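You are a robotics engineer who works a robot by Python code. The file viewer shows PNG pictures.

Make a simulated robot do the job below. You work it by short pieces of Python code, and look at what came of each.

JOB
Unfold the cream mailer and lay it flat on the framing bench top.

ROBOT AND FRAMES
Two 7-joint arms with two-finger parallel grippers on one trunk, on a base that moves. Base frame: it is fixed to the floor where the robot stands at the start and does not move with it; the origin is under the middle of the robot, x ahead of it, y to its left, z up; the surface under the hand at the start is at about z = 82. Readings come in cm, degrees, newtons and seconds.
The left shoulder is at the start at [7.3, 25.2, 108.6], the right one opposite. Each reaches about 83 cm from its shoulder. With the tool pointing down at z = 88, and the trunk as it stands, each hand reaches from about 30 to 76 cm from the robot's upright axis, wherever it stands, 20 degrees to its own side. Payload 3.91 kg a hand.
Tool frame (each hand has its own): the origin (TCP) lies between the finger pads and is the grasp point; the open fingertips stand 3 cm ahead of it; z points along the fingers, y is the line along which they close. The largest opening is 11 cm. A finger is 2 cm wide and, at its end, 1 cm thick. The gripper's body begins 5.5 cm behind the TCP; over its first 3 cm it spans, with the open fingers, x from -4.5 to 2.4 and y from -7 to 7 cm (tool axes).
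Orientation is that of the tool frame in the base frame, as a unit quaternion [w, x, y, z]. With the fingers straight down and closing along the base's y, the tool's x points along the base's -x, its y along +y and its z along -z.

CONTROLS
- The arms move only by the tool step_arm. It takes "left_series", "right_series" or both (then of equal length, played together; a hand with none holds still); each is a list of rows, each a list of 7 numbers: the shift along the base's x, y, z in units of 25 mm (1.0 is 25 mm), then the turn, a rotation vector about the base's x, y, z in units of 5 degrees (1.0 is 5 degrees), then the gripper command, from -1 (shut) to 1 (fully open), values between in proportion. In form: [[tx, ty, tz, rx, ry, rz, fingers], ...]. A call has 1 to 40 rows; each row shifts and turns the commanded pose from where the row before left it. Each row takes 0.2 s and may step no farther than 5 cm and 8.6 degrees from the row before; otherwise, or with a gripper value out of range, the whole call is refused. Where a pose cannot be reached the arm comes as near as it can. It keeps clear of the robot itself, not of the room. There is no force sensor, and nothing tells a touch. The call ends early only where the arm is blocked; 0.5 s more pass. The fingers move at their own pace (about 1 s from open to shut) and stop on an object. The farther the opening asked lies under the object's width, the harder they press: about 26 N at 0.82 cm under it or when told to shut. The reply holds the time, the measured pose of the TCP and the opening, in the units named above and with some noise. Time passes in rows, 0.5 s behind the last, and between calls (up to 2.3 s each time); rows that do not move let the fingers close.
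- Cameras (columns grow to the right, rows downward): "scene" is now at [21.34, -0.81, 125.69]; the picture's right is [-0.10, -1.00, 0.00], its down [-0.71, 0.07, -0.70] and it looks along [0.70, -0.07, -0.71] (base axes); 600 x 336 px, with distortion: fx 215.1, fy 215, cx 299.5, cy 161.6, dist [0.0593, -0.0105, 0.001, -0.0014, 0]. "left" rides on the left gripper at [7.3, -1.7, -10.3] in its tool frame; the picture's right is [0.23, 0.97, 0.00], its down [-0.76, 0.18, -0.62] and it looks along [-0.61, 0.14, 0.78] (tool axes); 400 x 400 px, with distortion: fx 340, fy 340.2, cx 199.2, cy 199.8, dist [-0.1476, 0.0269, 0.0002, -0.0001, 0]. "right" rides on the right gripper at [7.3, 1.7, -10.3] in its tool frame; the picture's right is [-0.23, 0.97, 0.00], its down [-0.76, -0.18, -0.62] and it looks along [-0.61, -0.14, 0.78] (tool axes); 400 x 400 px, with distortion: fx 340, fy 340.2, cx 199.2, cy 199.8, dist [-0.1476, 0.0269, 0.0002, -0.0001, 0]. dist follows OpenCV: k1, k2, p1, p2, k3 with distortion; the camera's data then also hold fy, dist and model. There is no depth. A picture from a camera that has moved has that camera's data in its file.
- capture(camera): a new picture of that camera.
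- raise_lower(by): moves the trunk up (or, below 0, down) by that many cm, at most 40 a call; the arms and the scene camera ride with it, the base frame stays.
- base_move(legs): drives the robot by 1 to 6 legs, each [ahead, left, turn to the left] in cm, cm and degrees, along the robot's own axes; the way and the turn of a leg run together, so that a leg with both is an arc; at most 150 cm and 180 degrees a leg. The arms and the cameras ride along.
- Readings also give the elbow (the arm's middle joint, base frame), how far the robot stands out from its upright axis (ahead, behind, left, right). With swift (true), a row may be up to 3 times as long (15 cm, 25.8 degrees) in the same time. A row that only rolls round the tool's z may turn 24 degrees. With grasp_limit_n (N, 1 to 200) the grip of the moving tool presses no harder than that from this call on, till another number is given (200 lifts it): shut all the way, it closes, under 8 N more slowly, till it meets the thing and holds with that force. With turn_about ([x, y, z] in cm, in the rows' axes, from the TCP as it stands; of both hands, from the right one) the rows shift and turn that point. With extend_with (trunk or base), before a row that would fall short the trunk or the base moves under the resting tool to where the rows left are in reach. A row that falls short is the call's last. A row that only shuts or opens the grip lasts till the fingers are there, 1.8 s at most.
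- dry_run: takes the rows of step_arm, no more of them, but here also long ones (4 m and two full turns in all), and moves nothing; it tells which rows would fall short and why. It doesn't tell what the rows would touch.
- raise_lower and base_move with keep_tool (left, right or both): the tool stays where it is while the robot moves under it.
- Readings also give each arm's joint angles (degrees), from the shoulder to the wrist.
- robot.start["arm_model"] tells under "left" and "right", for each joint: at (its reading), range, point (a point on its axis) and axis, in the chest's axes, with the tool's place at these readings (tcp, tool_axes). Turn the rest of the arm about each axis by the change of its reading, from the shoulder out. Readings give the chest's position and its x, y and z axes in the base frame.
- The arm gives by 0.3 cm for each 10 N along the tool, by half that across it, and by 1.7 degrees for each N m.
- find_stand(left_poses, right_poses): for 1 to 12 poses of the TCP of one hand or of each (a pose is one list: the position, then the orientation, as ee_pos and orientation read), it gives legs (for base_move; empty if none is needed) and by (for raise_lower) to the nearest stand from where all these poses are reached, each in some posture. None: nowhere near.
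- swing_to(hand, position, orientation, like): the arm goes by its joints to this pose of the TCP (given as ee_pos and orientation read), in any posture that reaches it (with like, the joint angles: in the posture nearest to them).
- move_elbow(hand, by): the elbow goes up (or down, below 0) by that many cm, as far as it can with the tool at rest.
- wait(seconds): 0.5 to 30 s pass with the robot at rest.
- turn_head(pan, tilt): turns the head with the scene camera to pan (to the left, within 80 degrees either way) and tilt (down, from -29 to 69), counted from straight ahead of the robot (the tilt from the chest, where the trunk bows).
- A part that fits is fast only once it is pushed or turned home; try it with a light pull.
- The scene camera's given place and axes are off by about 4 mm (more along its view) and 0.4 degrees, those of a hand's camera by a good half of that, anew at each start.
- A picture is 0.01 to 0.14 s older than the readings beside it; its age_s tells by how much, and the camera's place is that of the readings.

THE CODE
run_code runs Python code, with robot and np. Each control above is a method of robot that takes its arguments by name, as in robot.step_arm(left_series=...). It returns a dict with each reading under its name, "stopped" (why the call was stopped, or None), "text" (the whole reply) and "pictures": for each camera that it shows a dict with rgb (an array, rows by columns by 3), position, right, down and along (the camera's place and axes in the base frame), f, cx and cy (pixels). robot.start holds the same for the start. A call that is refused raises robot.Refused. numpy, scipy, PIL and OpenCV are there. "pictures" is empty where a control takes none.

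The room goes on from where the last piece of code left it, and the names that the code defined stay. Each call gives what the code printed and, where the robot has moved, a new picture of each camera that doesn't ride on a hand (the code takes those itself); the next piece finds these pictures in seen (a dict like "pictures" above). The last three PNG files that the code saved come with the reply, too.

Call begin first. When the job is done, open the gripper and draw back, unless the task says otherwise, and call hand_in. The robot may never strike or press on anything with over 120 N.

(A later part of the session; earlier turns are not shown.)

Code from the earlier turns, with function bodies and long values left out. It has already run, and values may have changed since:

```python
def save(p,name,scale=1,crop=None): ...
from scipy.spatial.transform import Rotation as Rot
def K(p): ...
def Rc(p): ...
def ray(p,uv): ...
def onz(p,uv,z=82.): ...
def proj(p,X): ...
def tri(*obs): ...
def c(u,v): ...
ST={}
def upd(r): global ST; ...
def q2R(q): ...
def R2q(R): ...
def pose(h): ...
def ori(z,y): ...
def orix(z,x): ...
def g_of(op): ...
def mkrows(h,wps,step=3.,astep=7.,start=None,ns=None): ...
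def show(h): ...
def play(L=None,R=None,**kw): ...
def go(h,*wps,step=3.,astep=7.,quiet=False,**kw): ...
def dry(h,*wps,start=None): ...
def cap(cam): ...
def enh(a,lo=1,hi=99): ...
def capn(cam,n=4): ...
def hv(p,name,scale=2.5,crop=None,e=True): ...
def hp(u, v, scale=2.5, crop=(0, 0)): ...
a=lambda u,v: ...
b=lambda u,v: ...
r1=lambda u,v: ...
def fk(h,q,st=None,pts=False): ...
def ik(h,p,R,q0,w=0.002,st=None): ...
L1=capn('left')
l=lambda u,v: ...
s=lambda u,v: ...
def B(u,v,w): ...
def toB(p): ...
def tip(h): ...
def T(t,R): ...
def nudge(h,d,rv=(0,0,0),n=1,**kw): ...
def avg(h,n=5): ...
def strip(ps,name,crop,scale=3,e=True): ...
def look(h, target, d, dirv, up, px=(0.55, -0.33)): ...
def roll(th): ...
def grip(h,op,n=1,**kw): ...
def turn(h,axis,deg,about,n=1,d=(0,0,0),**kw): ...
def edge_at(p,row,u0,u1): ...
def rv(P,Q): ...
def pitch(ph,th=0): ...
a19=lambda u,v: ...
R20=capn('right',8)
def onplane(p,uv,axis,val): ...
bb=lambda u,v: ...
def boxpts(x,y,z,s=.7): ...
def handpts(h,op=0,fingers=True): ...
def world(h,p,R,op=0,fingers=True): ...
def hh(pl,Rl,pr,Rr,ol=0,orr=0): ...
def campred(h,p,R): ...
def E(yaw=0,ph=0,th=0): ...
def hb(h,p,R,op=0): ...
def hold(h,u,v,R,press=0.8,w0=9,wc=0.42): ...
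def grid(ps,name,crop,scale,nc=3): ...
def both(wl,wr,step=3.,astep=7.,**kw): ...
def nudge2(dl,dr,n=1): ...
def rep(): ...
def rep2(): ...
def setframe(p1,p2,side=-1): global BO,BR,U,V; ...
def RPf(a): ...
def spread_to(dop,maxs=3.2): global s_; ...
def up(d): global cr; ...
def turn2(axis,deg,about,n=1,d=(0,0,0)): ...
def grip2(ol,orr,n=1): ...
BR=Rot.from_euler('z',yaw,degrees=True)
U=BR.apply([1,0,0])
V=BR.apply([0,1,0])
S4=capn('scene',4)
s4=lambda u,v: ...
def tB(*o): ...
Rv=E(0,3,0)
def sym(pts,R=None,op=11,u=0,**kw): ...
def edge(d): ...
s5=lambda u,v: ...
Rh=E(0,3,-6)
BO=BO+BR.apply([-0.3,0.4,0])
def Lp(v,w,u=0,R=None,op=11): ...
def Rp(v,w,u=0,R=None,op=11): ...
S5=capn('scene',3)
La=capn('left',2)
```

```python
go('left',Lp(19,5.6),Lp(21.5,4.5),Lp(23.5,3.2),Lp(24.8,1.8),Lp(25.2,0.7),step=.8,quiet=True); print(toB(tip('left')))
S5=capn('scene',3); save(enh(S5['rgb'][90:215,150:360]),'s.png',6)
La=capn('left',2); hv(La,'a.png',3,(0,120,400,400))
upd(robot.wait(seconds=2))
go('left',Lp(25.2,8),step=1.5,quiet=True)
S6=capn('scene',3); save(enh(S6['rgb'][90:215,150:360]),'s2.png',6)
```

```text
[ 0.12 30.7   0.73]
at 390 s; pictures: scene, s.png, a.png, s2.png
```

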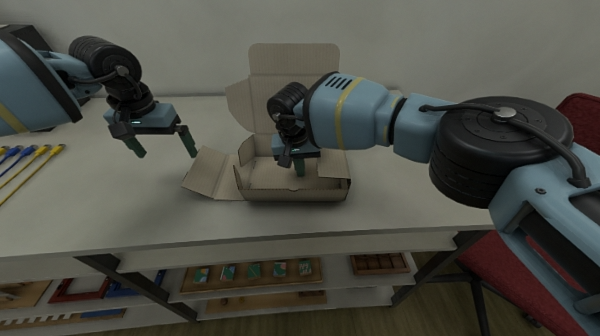

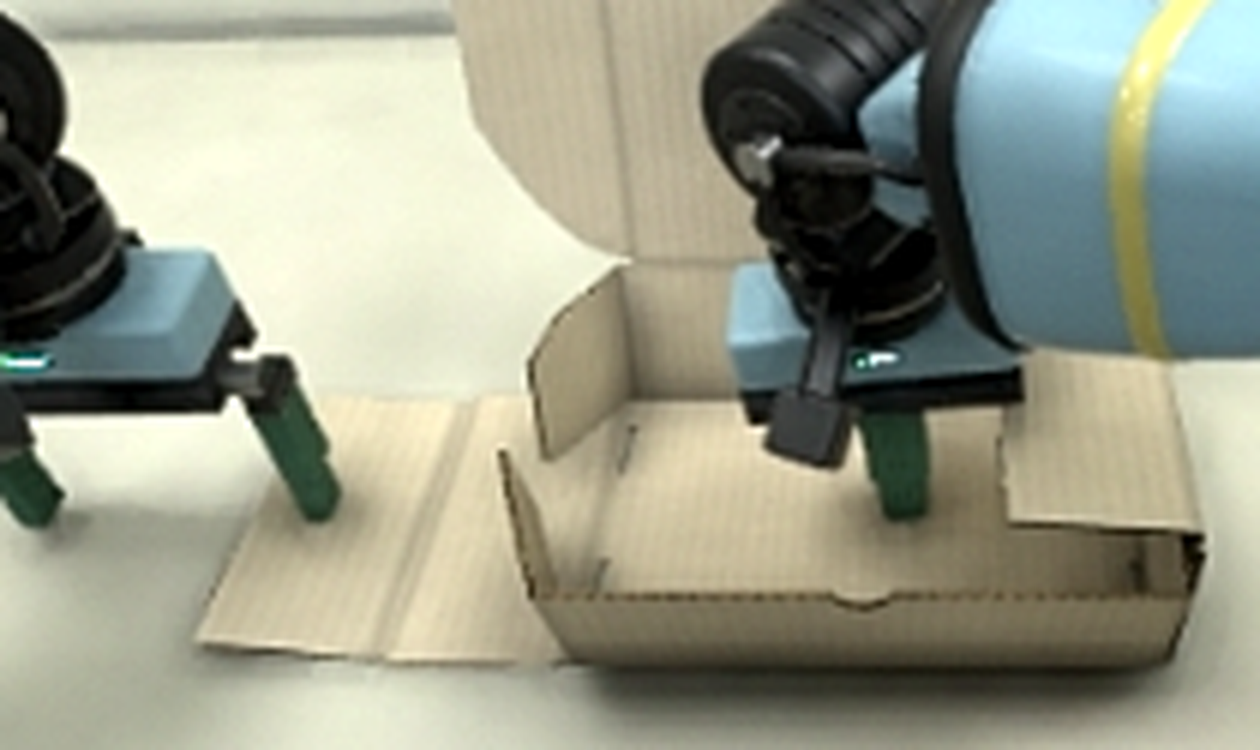

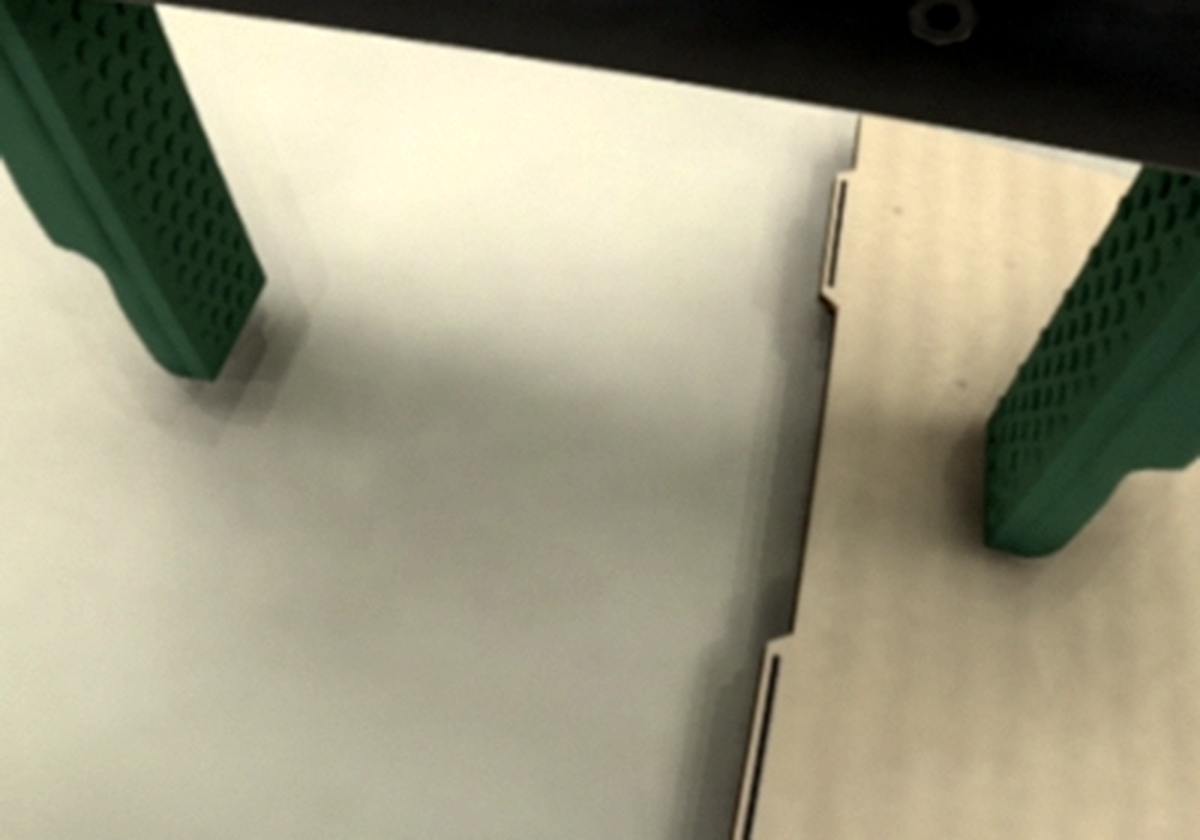

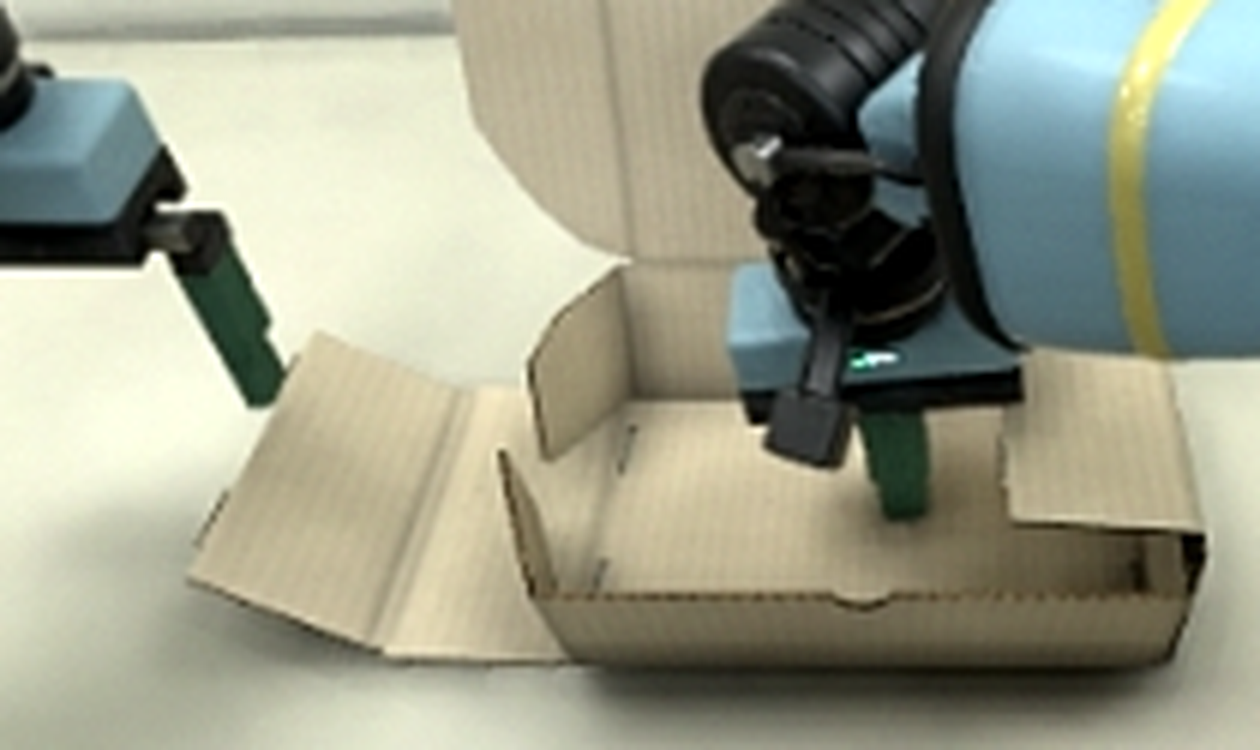

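```python
nudge('right',[0,0,12],n=5)
go('right',Rp(4.0,12),quiet=True)
Rh=E(0,3,-3)
go('left',(T(B(-1,22,13),Rh),Rh,0),(T(B(-1,6,13),Rh),Rh,0),quiet=True)
hold('left',-1,5.8,Rh,0.4,wc=0.36)
go('right',Rp(4.0,5.0),step=1.5,quiet=True)
go('right',Rp(5.2,5.0),Rp(6.3,5.9),Rp(7.7,6.8),Rp(9.2,7.6),Rp(10.6,8.2),step=.7,quiet=True)
S5=capn('scene',3); save(enh(S5['rgb'][90:215,220:430]),'s.png',6)
Ra=capn('right',2); hv(Ra,'a.png',3,(0,120,400,400))
```

```text
hold left [-1.    5.74  0.32]
at 403 s; pictures: scene, s.png, a.png
```

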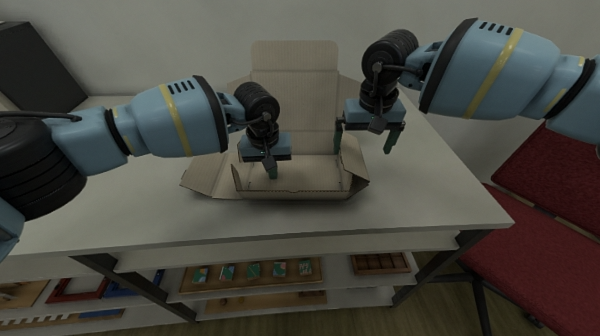

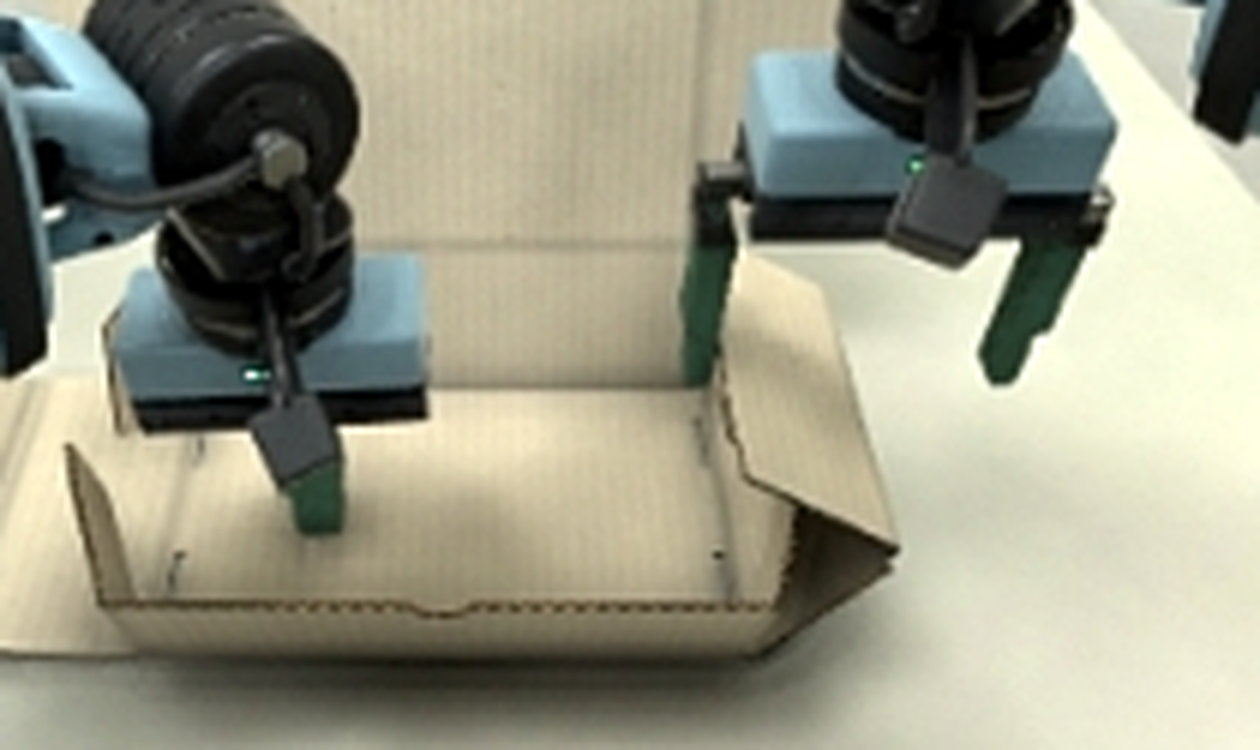

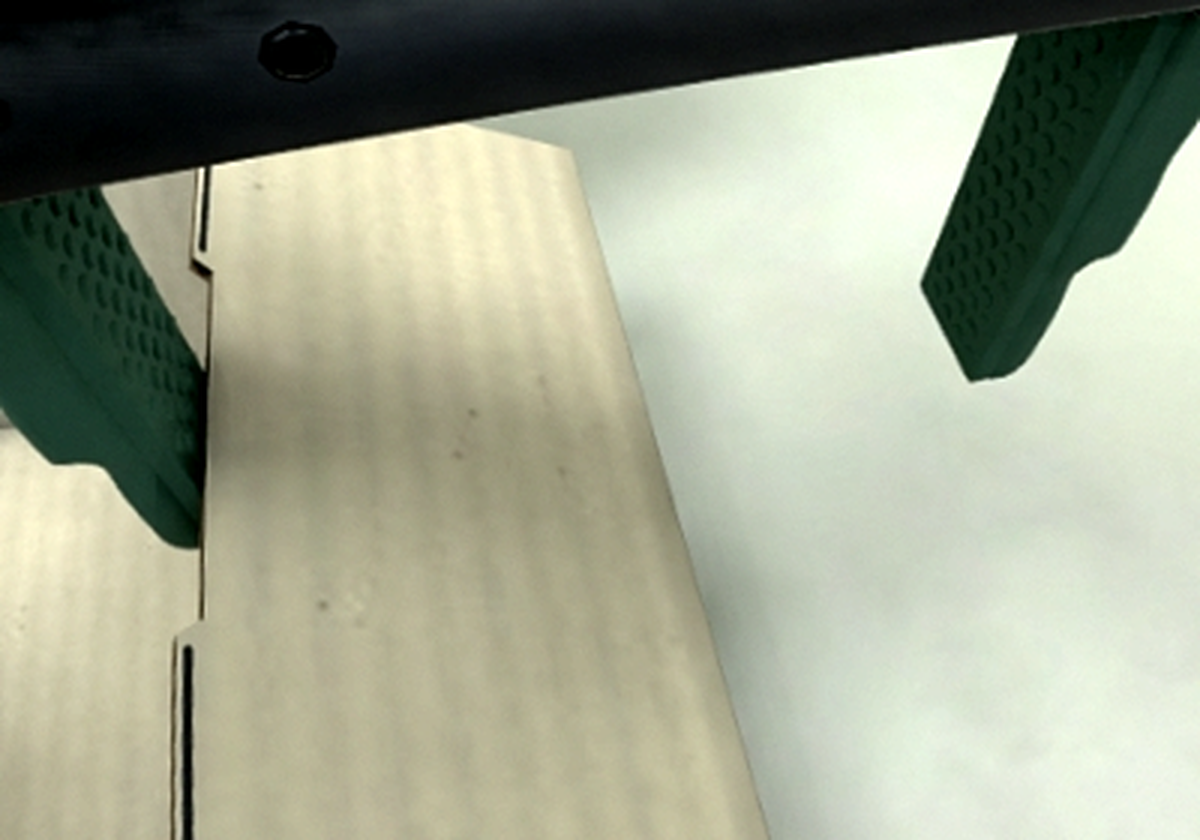

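```python
go('right',Rp(12.3,8.4),Rp(14.5,8.0),Rp(17,7.0),Rp(19,5.6),Rp(21.5,4.5),Rp(23.5,3.2),Rp(24.8,1.8),Rp(25.2,0.6),step=.8,quiet=True); print(toB(tip('right')))
upd(robot.wait(seconds=1))
go('right',Rp(25.2,10),step=1.5,quiet=True)
S6=capn('scene',3); save(enh(S6['rgb'][30:225,160:440]),'s2.png',5)
```

```text
[ -0.14 -30.63   0.5 ]
at 411 s; pictures: scene, s2.png
```

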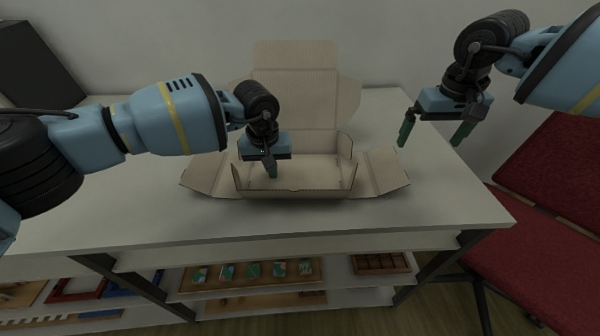

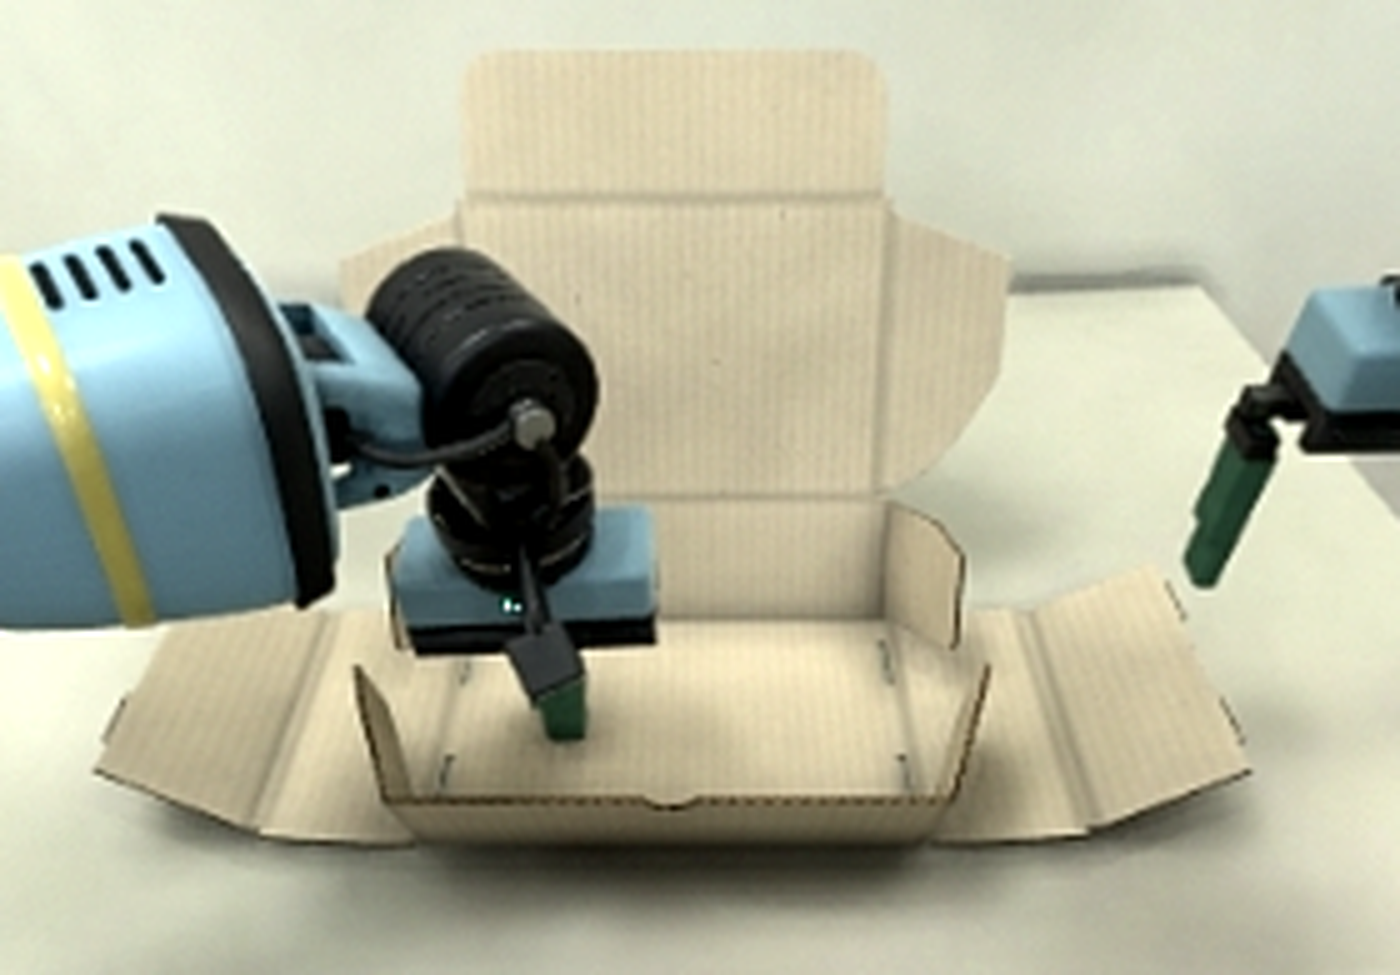

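```python
Sa=capn('scene',3)
go('right',Rp(24.5,4),Rp(25.0,0.35),step=1.2,quiet=True); print(toB(tip('right')))
upd(robot.wait(seconds=25))
go('right',Rp(25.2,10),step=1.5,quiet=True)
Sb=capn('scene',3)
save(enh(np.concatenate([p['rgb'][125:210,320:430] for p in (Sa,Sb)],1)),'s.png',6.5)
```

```text
[  0.01 -30.4    0.23]
at 441 s; pictures: scene, s.png
```

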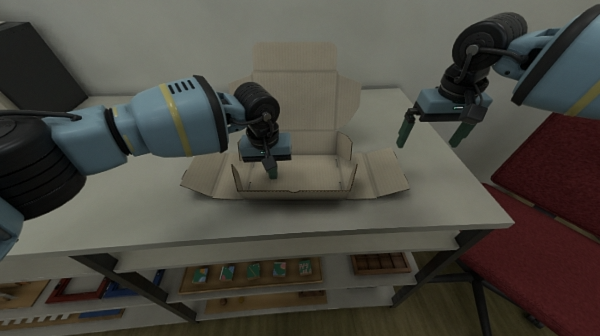

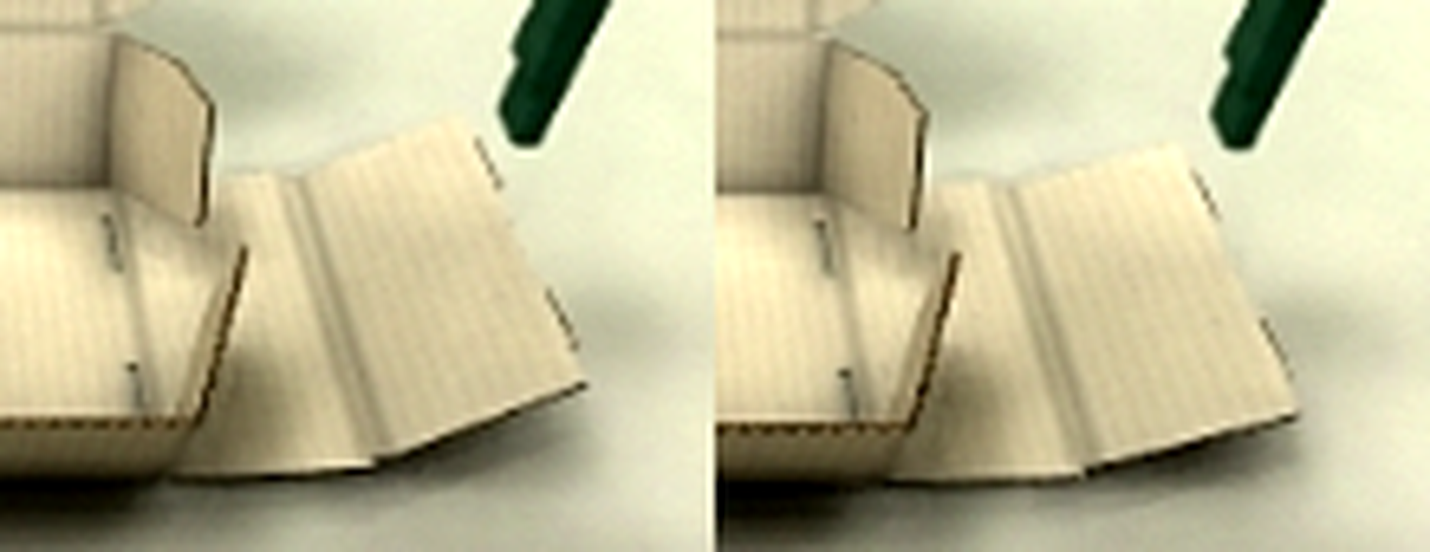

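```python
Rr=E(0,5,0)
go('right',(T(B(-4,-24,15),Rr),Rr,11),(T(B(-13,-11,14),Rr),Rr,11),quiet=True)
Ra=capn('right',3); hv(Ra,'a.png',3,(0,120,400,400))
go('right',(T(B(-11,-13,12),E(0,35,0)),E(0,35,0),11),quiet=True)
Rb=capn('right',3); hv(Rb,'b.png',3,(0,120,400,400))
```

```text
at 445 s; pictures: scene, a.png, b.png
```

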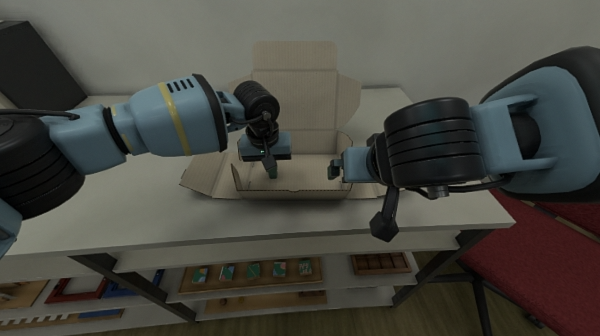

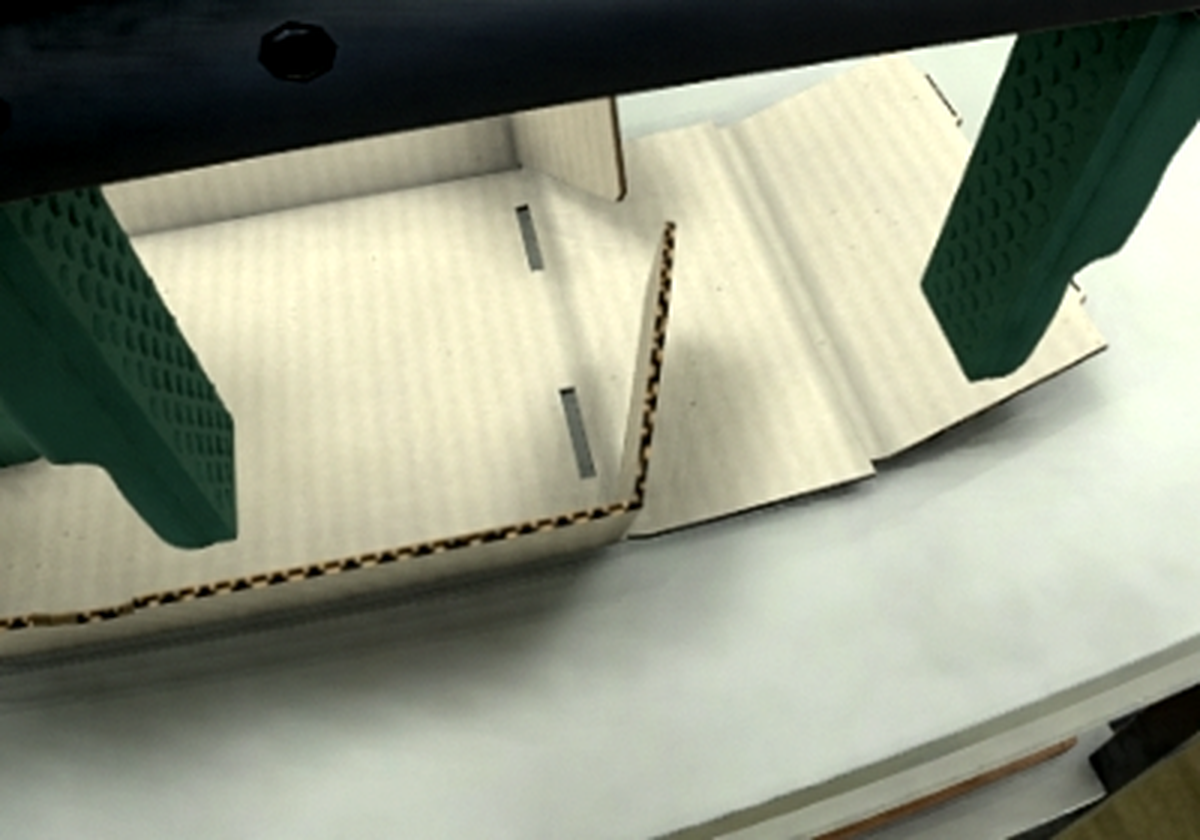

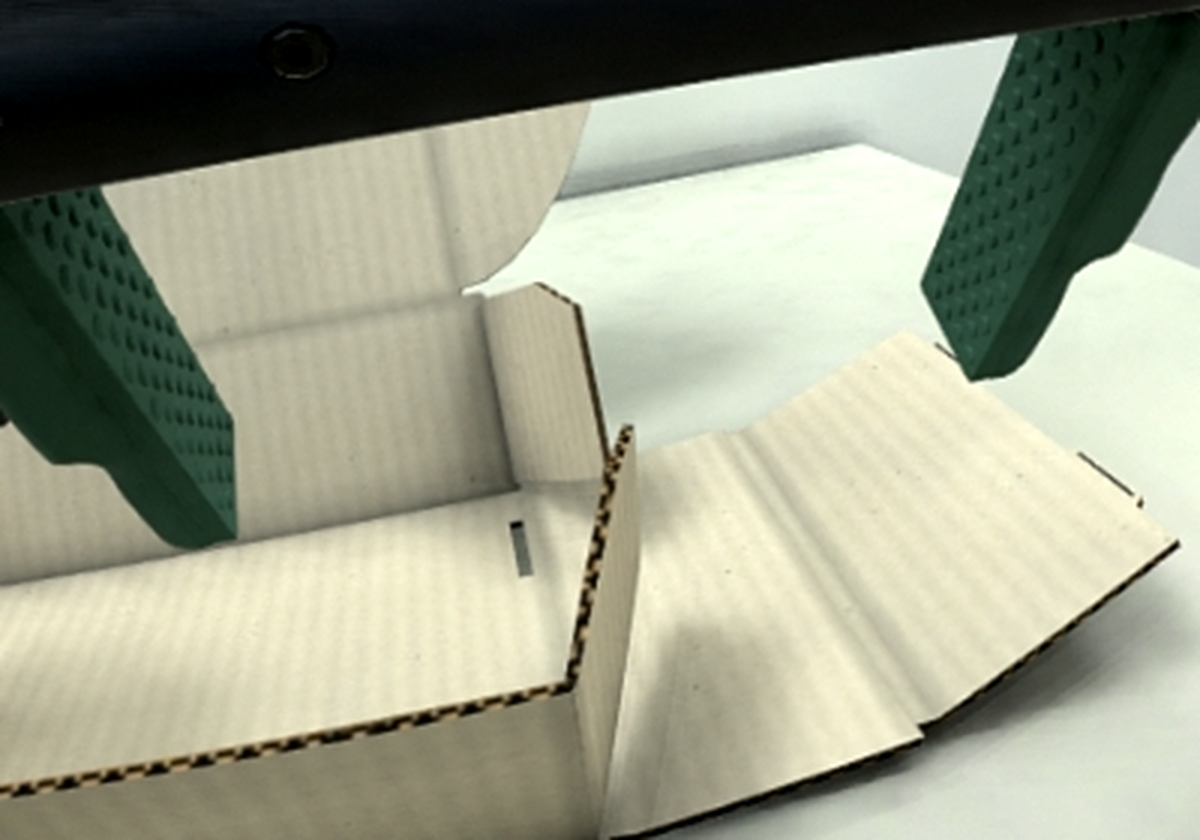

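```python
def t2(a_,b_): return tB((Ra,l(*a_)),(Rb,l(*b_)))
print('front wall top corner',t2((638,505),(570,685)))
print('ear far top',t2((672,222),(629,425)))
print('side wall front bottom',t2((630,538),(612,836)),toB(onz(Ra,l(630,538),82.1)))
print('side wall front top',t2((874,472),(921,741)))
print('panel front corner',t2((1107,346),(1179,544)))
print('floor back corner',t2((522,166),(520,486)))
print('back slot',t2((522,207),(517,522)),t2((537,269),(527,576)))
e1,e2=onz(Ra,l(655,837)),onz(Ra,l(1197,632)); print('edge',e1,e2)
print('edge earlier',onz(L1,l(5,412)),onz(L1,l(280,28)),onz(R20,l(635,115)),onz(R20,l(1197,765)))
print('back wall top',onplane(Rb,l(465,291),1,-11.2),'lid crease up',onplane(Rb,l(432,128),1,-11.2))
print('notch',onplane(Ra,l(135,603),2,6.6))
```

```text
front wall top corner (array([-11.22, -11.92,   7.24]), [0.03, 0.03])
ear far top (array([ -4.21, -14.56,   8.  ]), [0.01, 0.01])
side wall front bottom (array([ -8.86, -12.32,   0.99]), [0.0, 0.0]) [ -8.42 -12.43   0.1 ]
side wall front top (array([ -8.63, -19.44,   1.04]), [0.05, 0.05])
panel front corner (array([ -8.05, -26.38,   3.84]), [0.03, 0.03])
floor back corner (array([  6.73, -12.14,   0.74]), [0.02, 0.02])
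back slot (array([  4.79, -11.79,   0.55]), [0.02, 0.02]) (array([  1.77, -11.75,   0.49]), [0.01, 0.01])
edge [45.09 -9.82 82.  ] [ 46.13 -25.36  82.  ]
edge earlier [43.48 10.06 82.  ] [42.16 30.92 82.  ] [ 47.38 -45.36  82.  ] [45.03 -8.5  82.  ]
back wall top [-94.99 -11.2   42.68] lid crease up [476.31 -11.2  -65.3 ]
notch [-10.83  -1.18   6.6 ]
at 445 s; pictures: none, as the robot has not moved
```

```python
sl=[toB(onz(Ra,l(*uv),82.2)) for uv in ((522,207),(537,269),(567,388),(588,477))]; print(np.array(sl))
m=np.mean(sl,0); BO=BO+BR.apply([m[0],0,0]); print(BO)
nudge('left',[0,0,13],n=5); go('left',([52,24,106],E(0,5,0),0),quiet=True)
def FW(lam,s,v,n=0):
    a=np.radians(lam); return B(-7.85-s*np.sin(a)+n*np.cos(a),v,0.1+s*np.cos(a)+n*np.sin(a))
def RFW(lam,side=20):
    a=np.radians(lam); b=np.radians(side)
    return BR*ori([np.sin(a)*np.cos(b),np.sin(b),-np.cos(a)*np.cos(b)],[np.cos(a),0,np.sin(a)])
Rr=RFW(24)
go('right',(T(FW(24,12,-6),Rr),Rr,3),(T(FW(24,9,-4),Rr),Rr,3),(T(FW(24,5.0,-2.6),Rr),Rr,3),step=2)
Ra=capn('right',2); hv(Ra,'a.png',3,(0,120,400,400))
grip('right',1.2); grip('right',0); print(ST['right_opening'])
```

```text
[[  5.14 -11.8    0.2 ]
 [  2.03 -11.78   0.2 ]
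 [ -3.07 -11.76   0.2 ]
 [ -6.29 -11.71   0.2 ]]
[60.64  1.38 82.  ]
right p [49.48 -2.34 89.34] z [ 0.38  0.34 -0.86] y [0.91 0.01 0.41] open 2.99 j [112.2, 30.1, -89.0, 116.3, -119.8, 68.8, -4.2] elb [37.14, -39.29, 105.94]
0.29
at 455 s; pictures: scene, a.png
```

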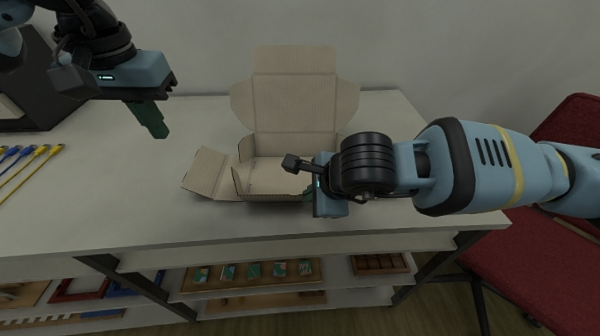

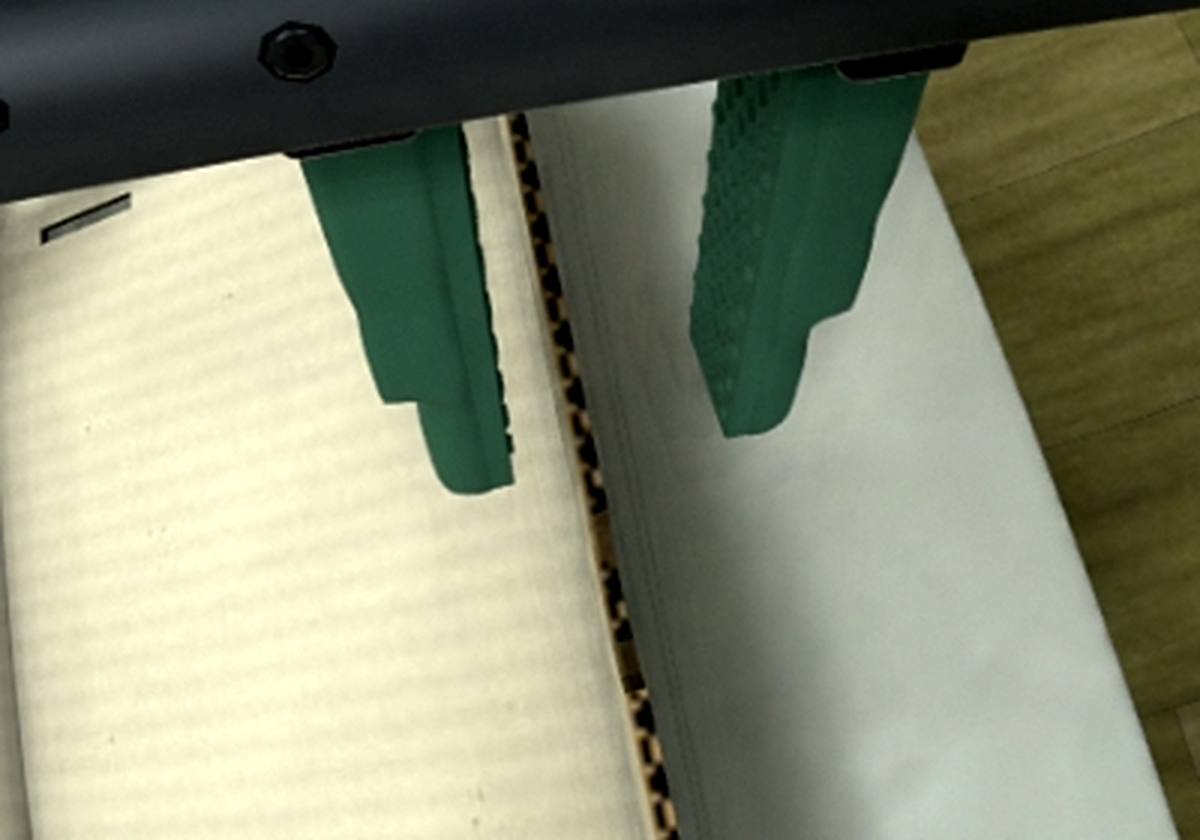

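```python
def carry(h,BO2,yaw2,**kw):
    global BO,BR,U,V
    p,R=pose(h); BR2=Rot.from_euler('z',yaw2,degrees=True); D=BR2*BR.inv()
    p2=np.array(BO2)+D.apply(p-BO); R2=D*R
    if kw.pop('test',False): return dry(h,(p2,R2))
    r=go(h,(p2,R2),step=1.2,astep=3,**kw)
    BO,BR=np.array(BO2,float),BR2; U=BR.apply([1,0,0]); V=BR.apply([0,1,0])
carry('right',[51.6,1.3,82],3.9,test=True)
carry('right',[51.6,1.3,82],3.9)
Ra=capn('right',2); hv(Ra,'a.png',3,(0,120,400,400))
```

```text
every row is in reach
right p [40.68 -3.01 89.42] z [ 0.37  0.37 -0.86] y [0.91 0.05 0.41] open 0.28 j [113.4, 32.7, -89.4, 133.9, -123.1, 74.9, 6.3] elb [36.72, -40.77, 104.99]
at 457 s; pictures: scene, a.png
```

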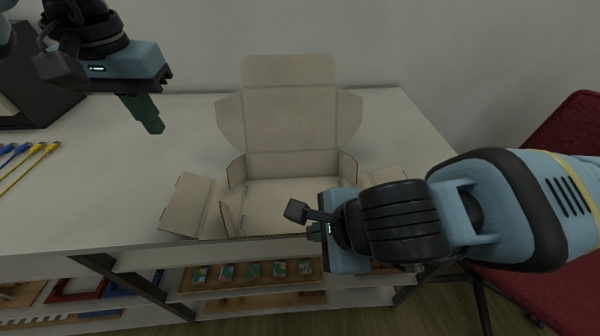

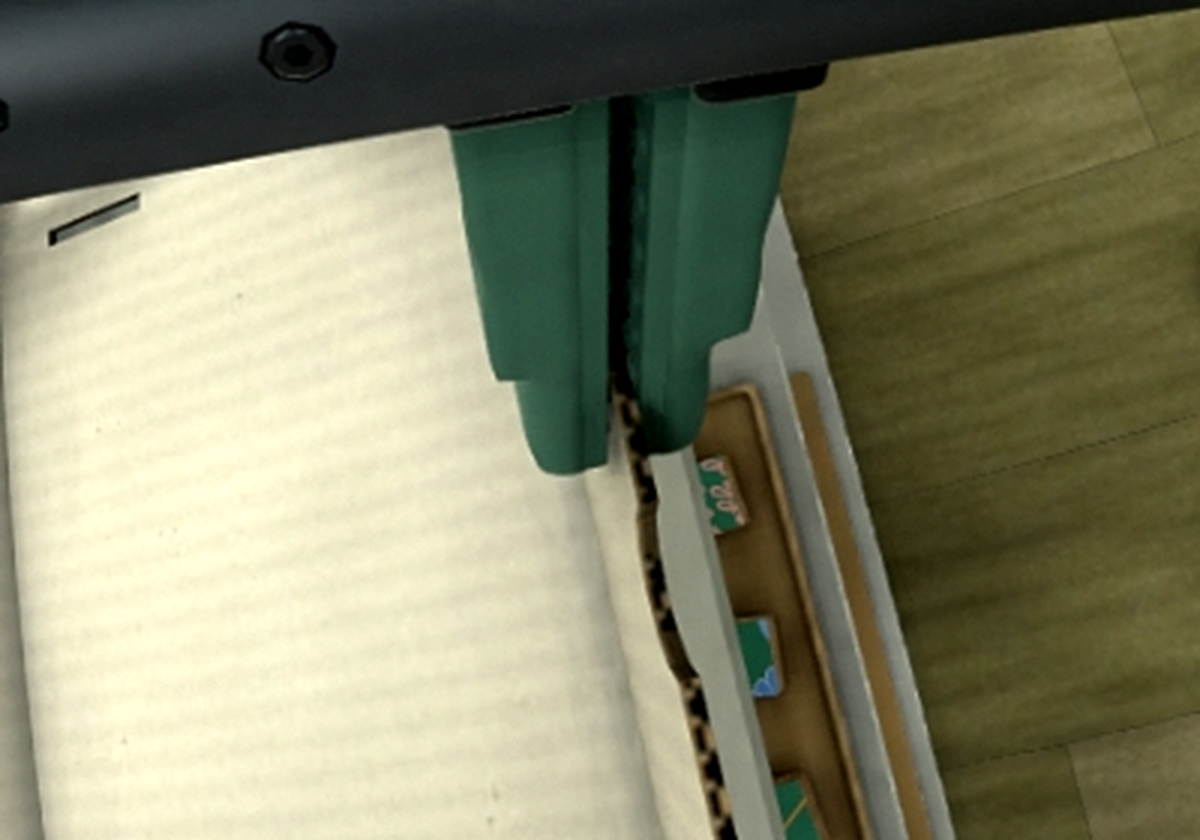

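```python
grip('right',3); nudge('right',-pose('right')[1].apply([0,0,6]),n=3)
Rr=E(0,0,8)
go('right',(T(B(-9,-8,13),Rr),Rr,0),quiet=True)
Rh=E(0,3,-3)
go('left',(T(B(1,7,14),Rh),Rh,0),quiet=True)
hold('left',1,5.6,Rh,0.4,wc=0.36)
def fwtip(lam,v=-7,s=5.6):
    a=np.radians(lam); off=1.0 if lam<88 else (-1.0 if lam>92 else 0)
    return T(FW(lam,s,v,0.1)+U*off+[0,0,.12],Rr)
wp=[(T(B(-7.6,-7,5.6),Rr),Rr,0)]+[(fwtip(a),Rr,0) for a in (28,40,52,64,76,86)]
dry('right',*wp,(T(B(-13,-7,-1.5),Rr),Rr,0))
go('right',*wp,step=1.2)
Ra=capn('right',2); hv(Ra,'a.png',3,(0,120,400,400))
```

```text
hold left [0.86 5.71 0.33]
every row is in reach
right p [39.71 -6.9  85.69] z [-0.01  0.14 -0.99] y [-0.06  0.99  0.14] open 0.0 j [113.7, 32.0, -90.9, 121.8, -97.0, 81.2, -93.8] elb [36.92, -40.35, 105.48]
at 469 s; pictures: scene, a.png
```

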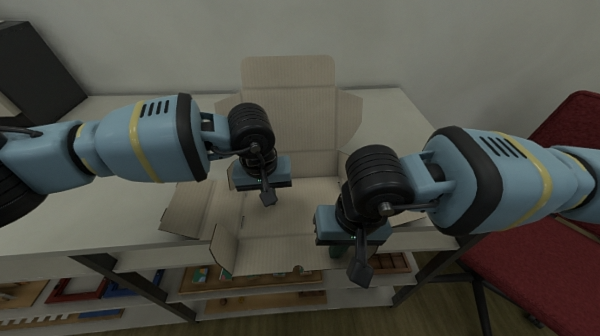

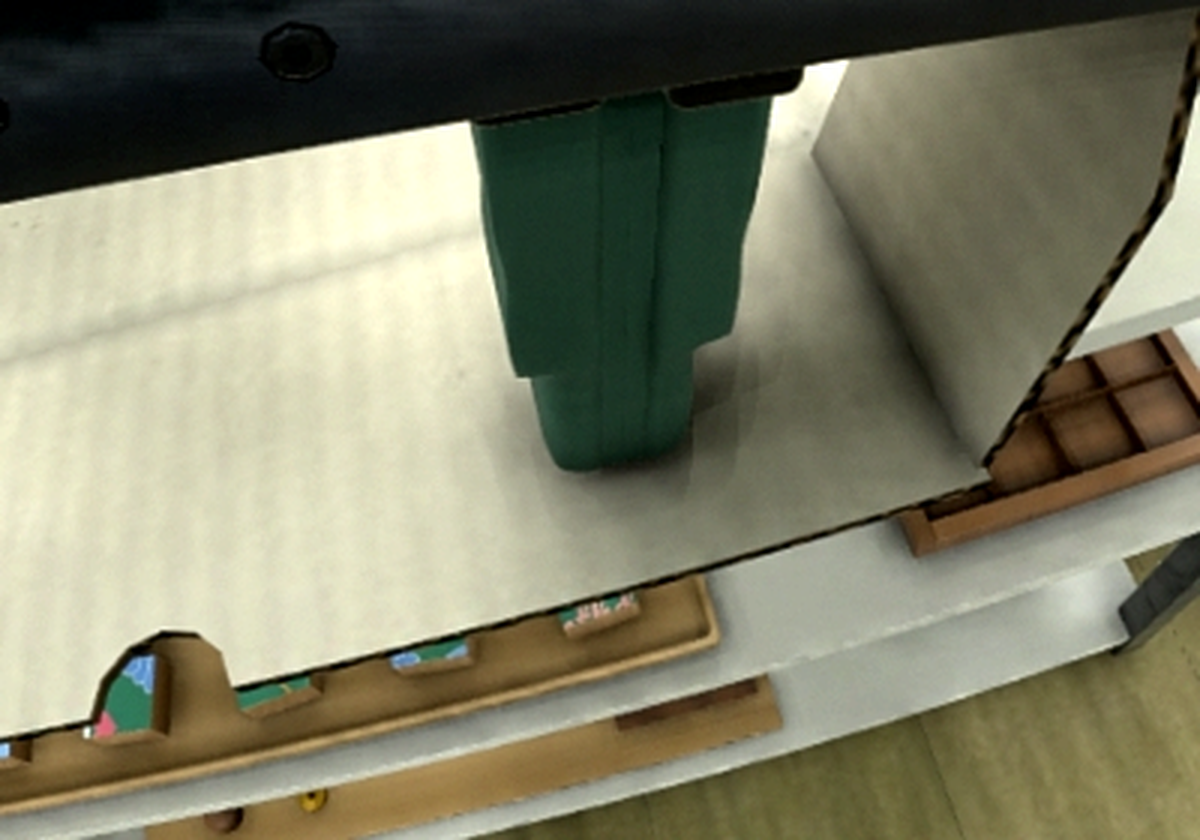

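```python
s=capn('scene',3); save(s,'s.png',2.5)
pl=capn('left',2); pr=capn('right',2)
hv(pl,'l.png',2); hv(pr,'r.png',2)
print(toB(tip('left')),toB(tip('right')))
```

```text
[0.86 5.71 0.32] [-12.41  -6.95   0.72]
at 469 s; pictures: s.png, l.png, r.png
```

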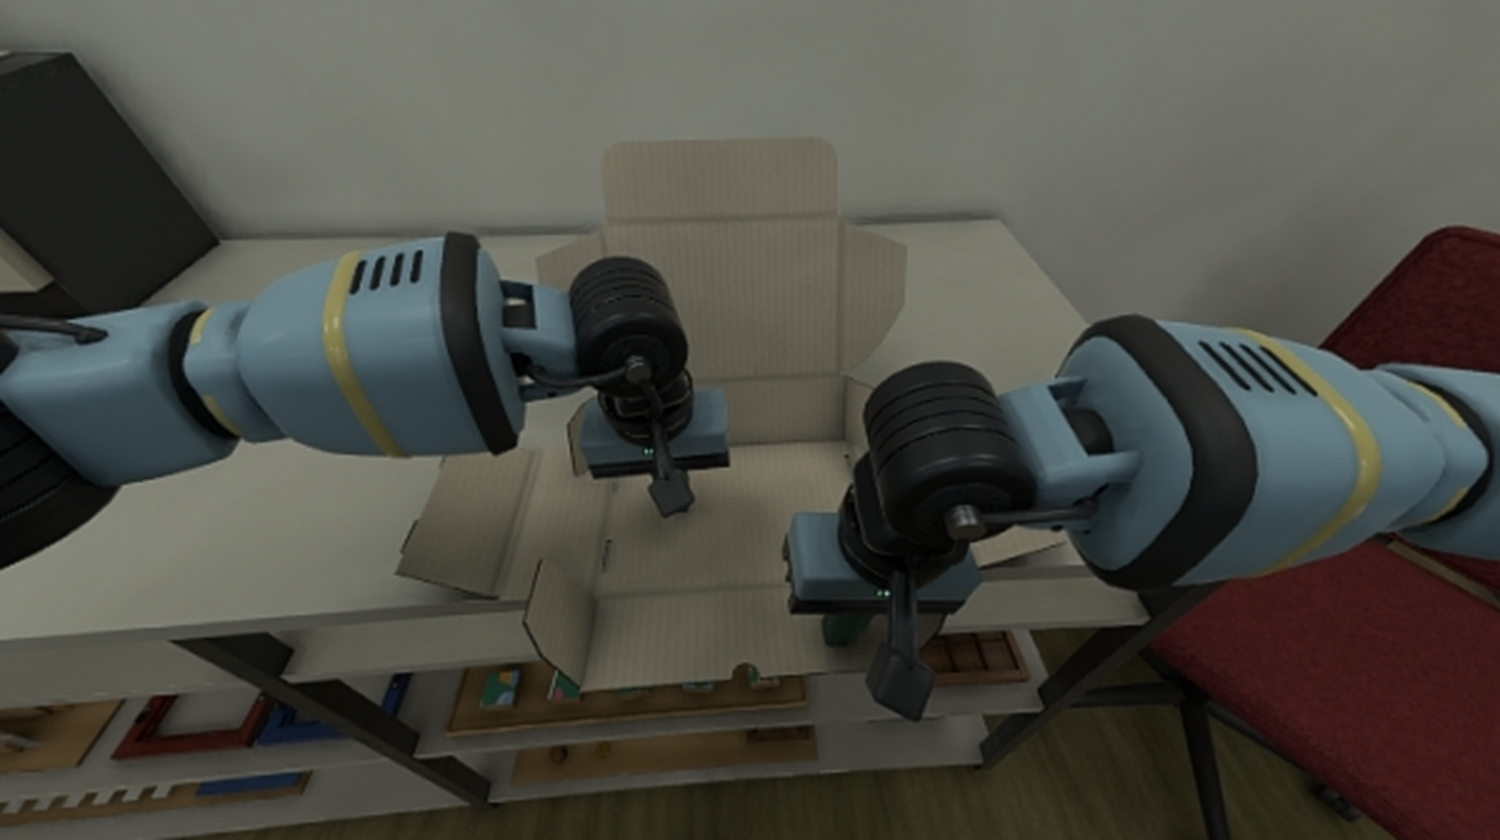

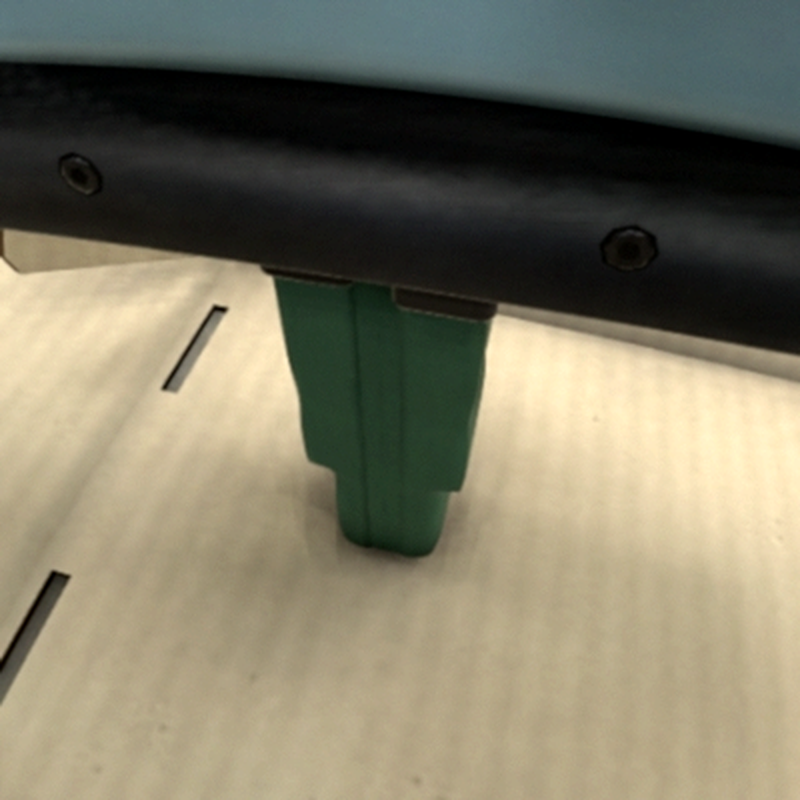

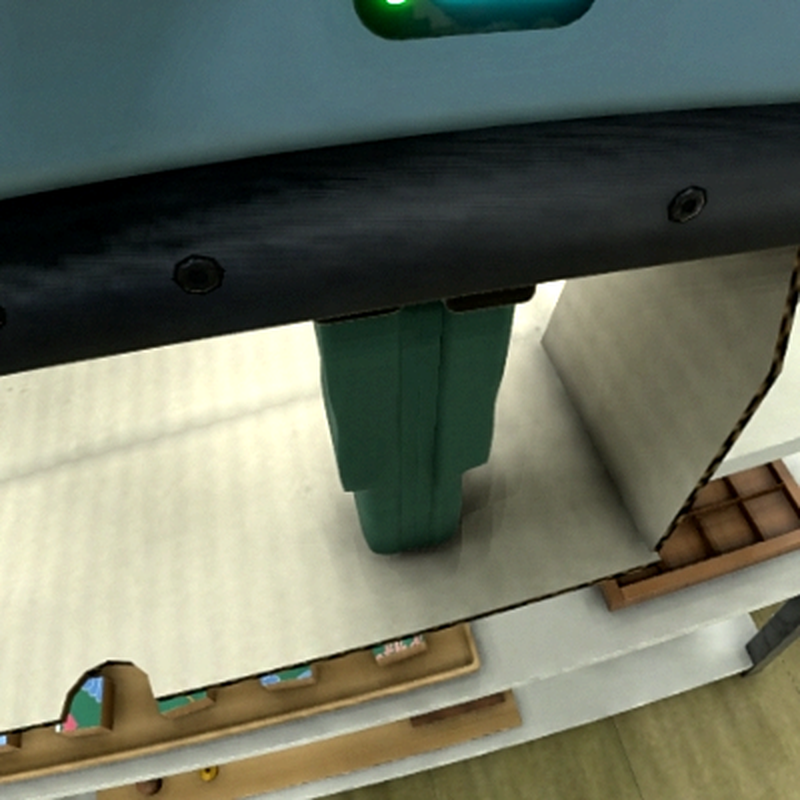

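```python
t0=toB(tip('right'))
nudge('right',BR.apply(np.array([-13.2,-7,-1.0])-t0),n=4)
print(toB(tip('right')),toB(tip('left')))
robot.wait(seconds=2)
p1=cap('right'); s1=cap('scene')
nudge('right',[0,0,4.0],n=4)
print(toB(tip('right')))
p2=capn('right',2); s2=capn('scene',3)
strip([p1,p2],'r.png',(0,100,400,400),2)
a=np.concatenate([s1['rgb'][170:310,140:440],s2['rgb'][170:310,140:440]],0); save(enh(a),'s.png',4)
```

```text
[-13.12  -6.97  -0.79] [0.85 5.71 0.32]
[-13.19  -6.84   3.23]
at 473 s; pictures: scene, r.png, s.png
```

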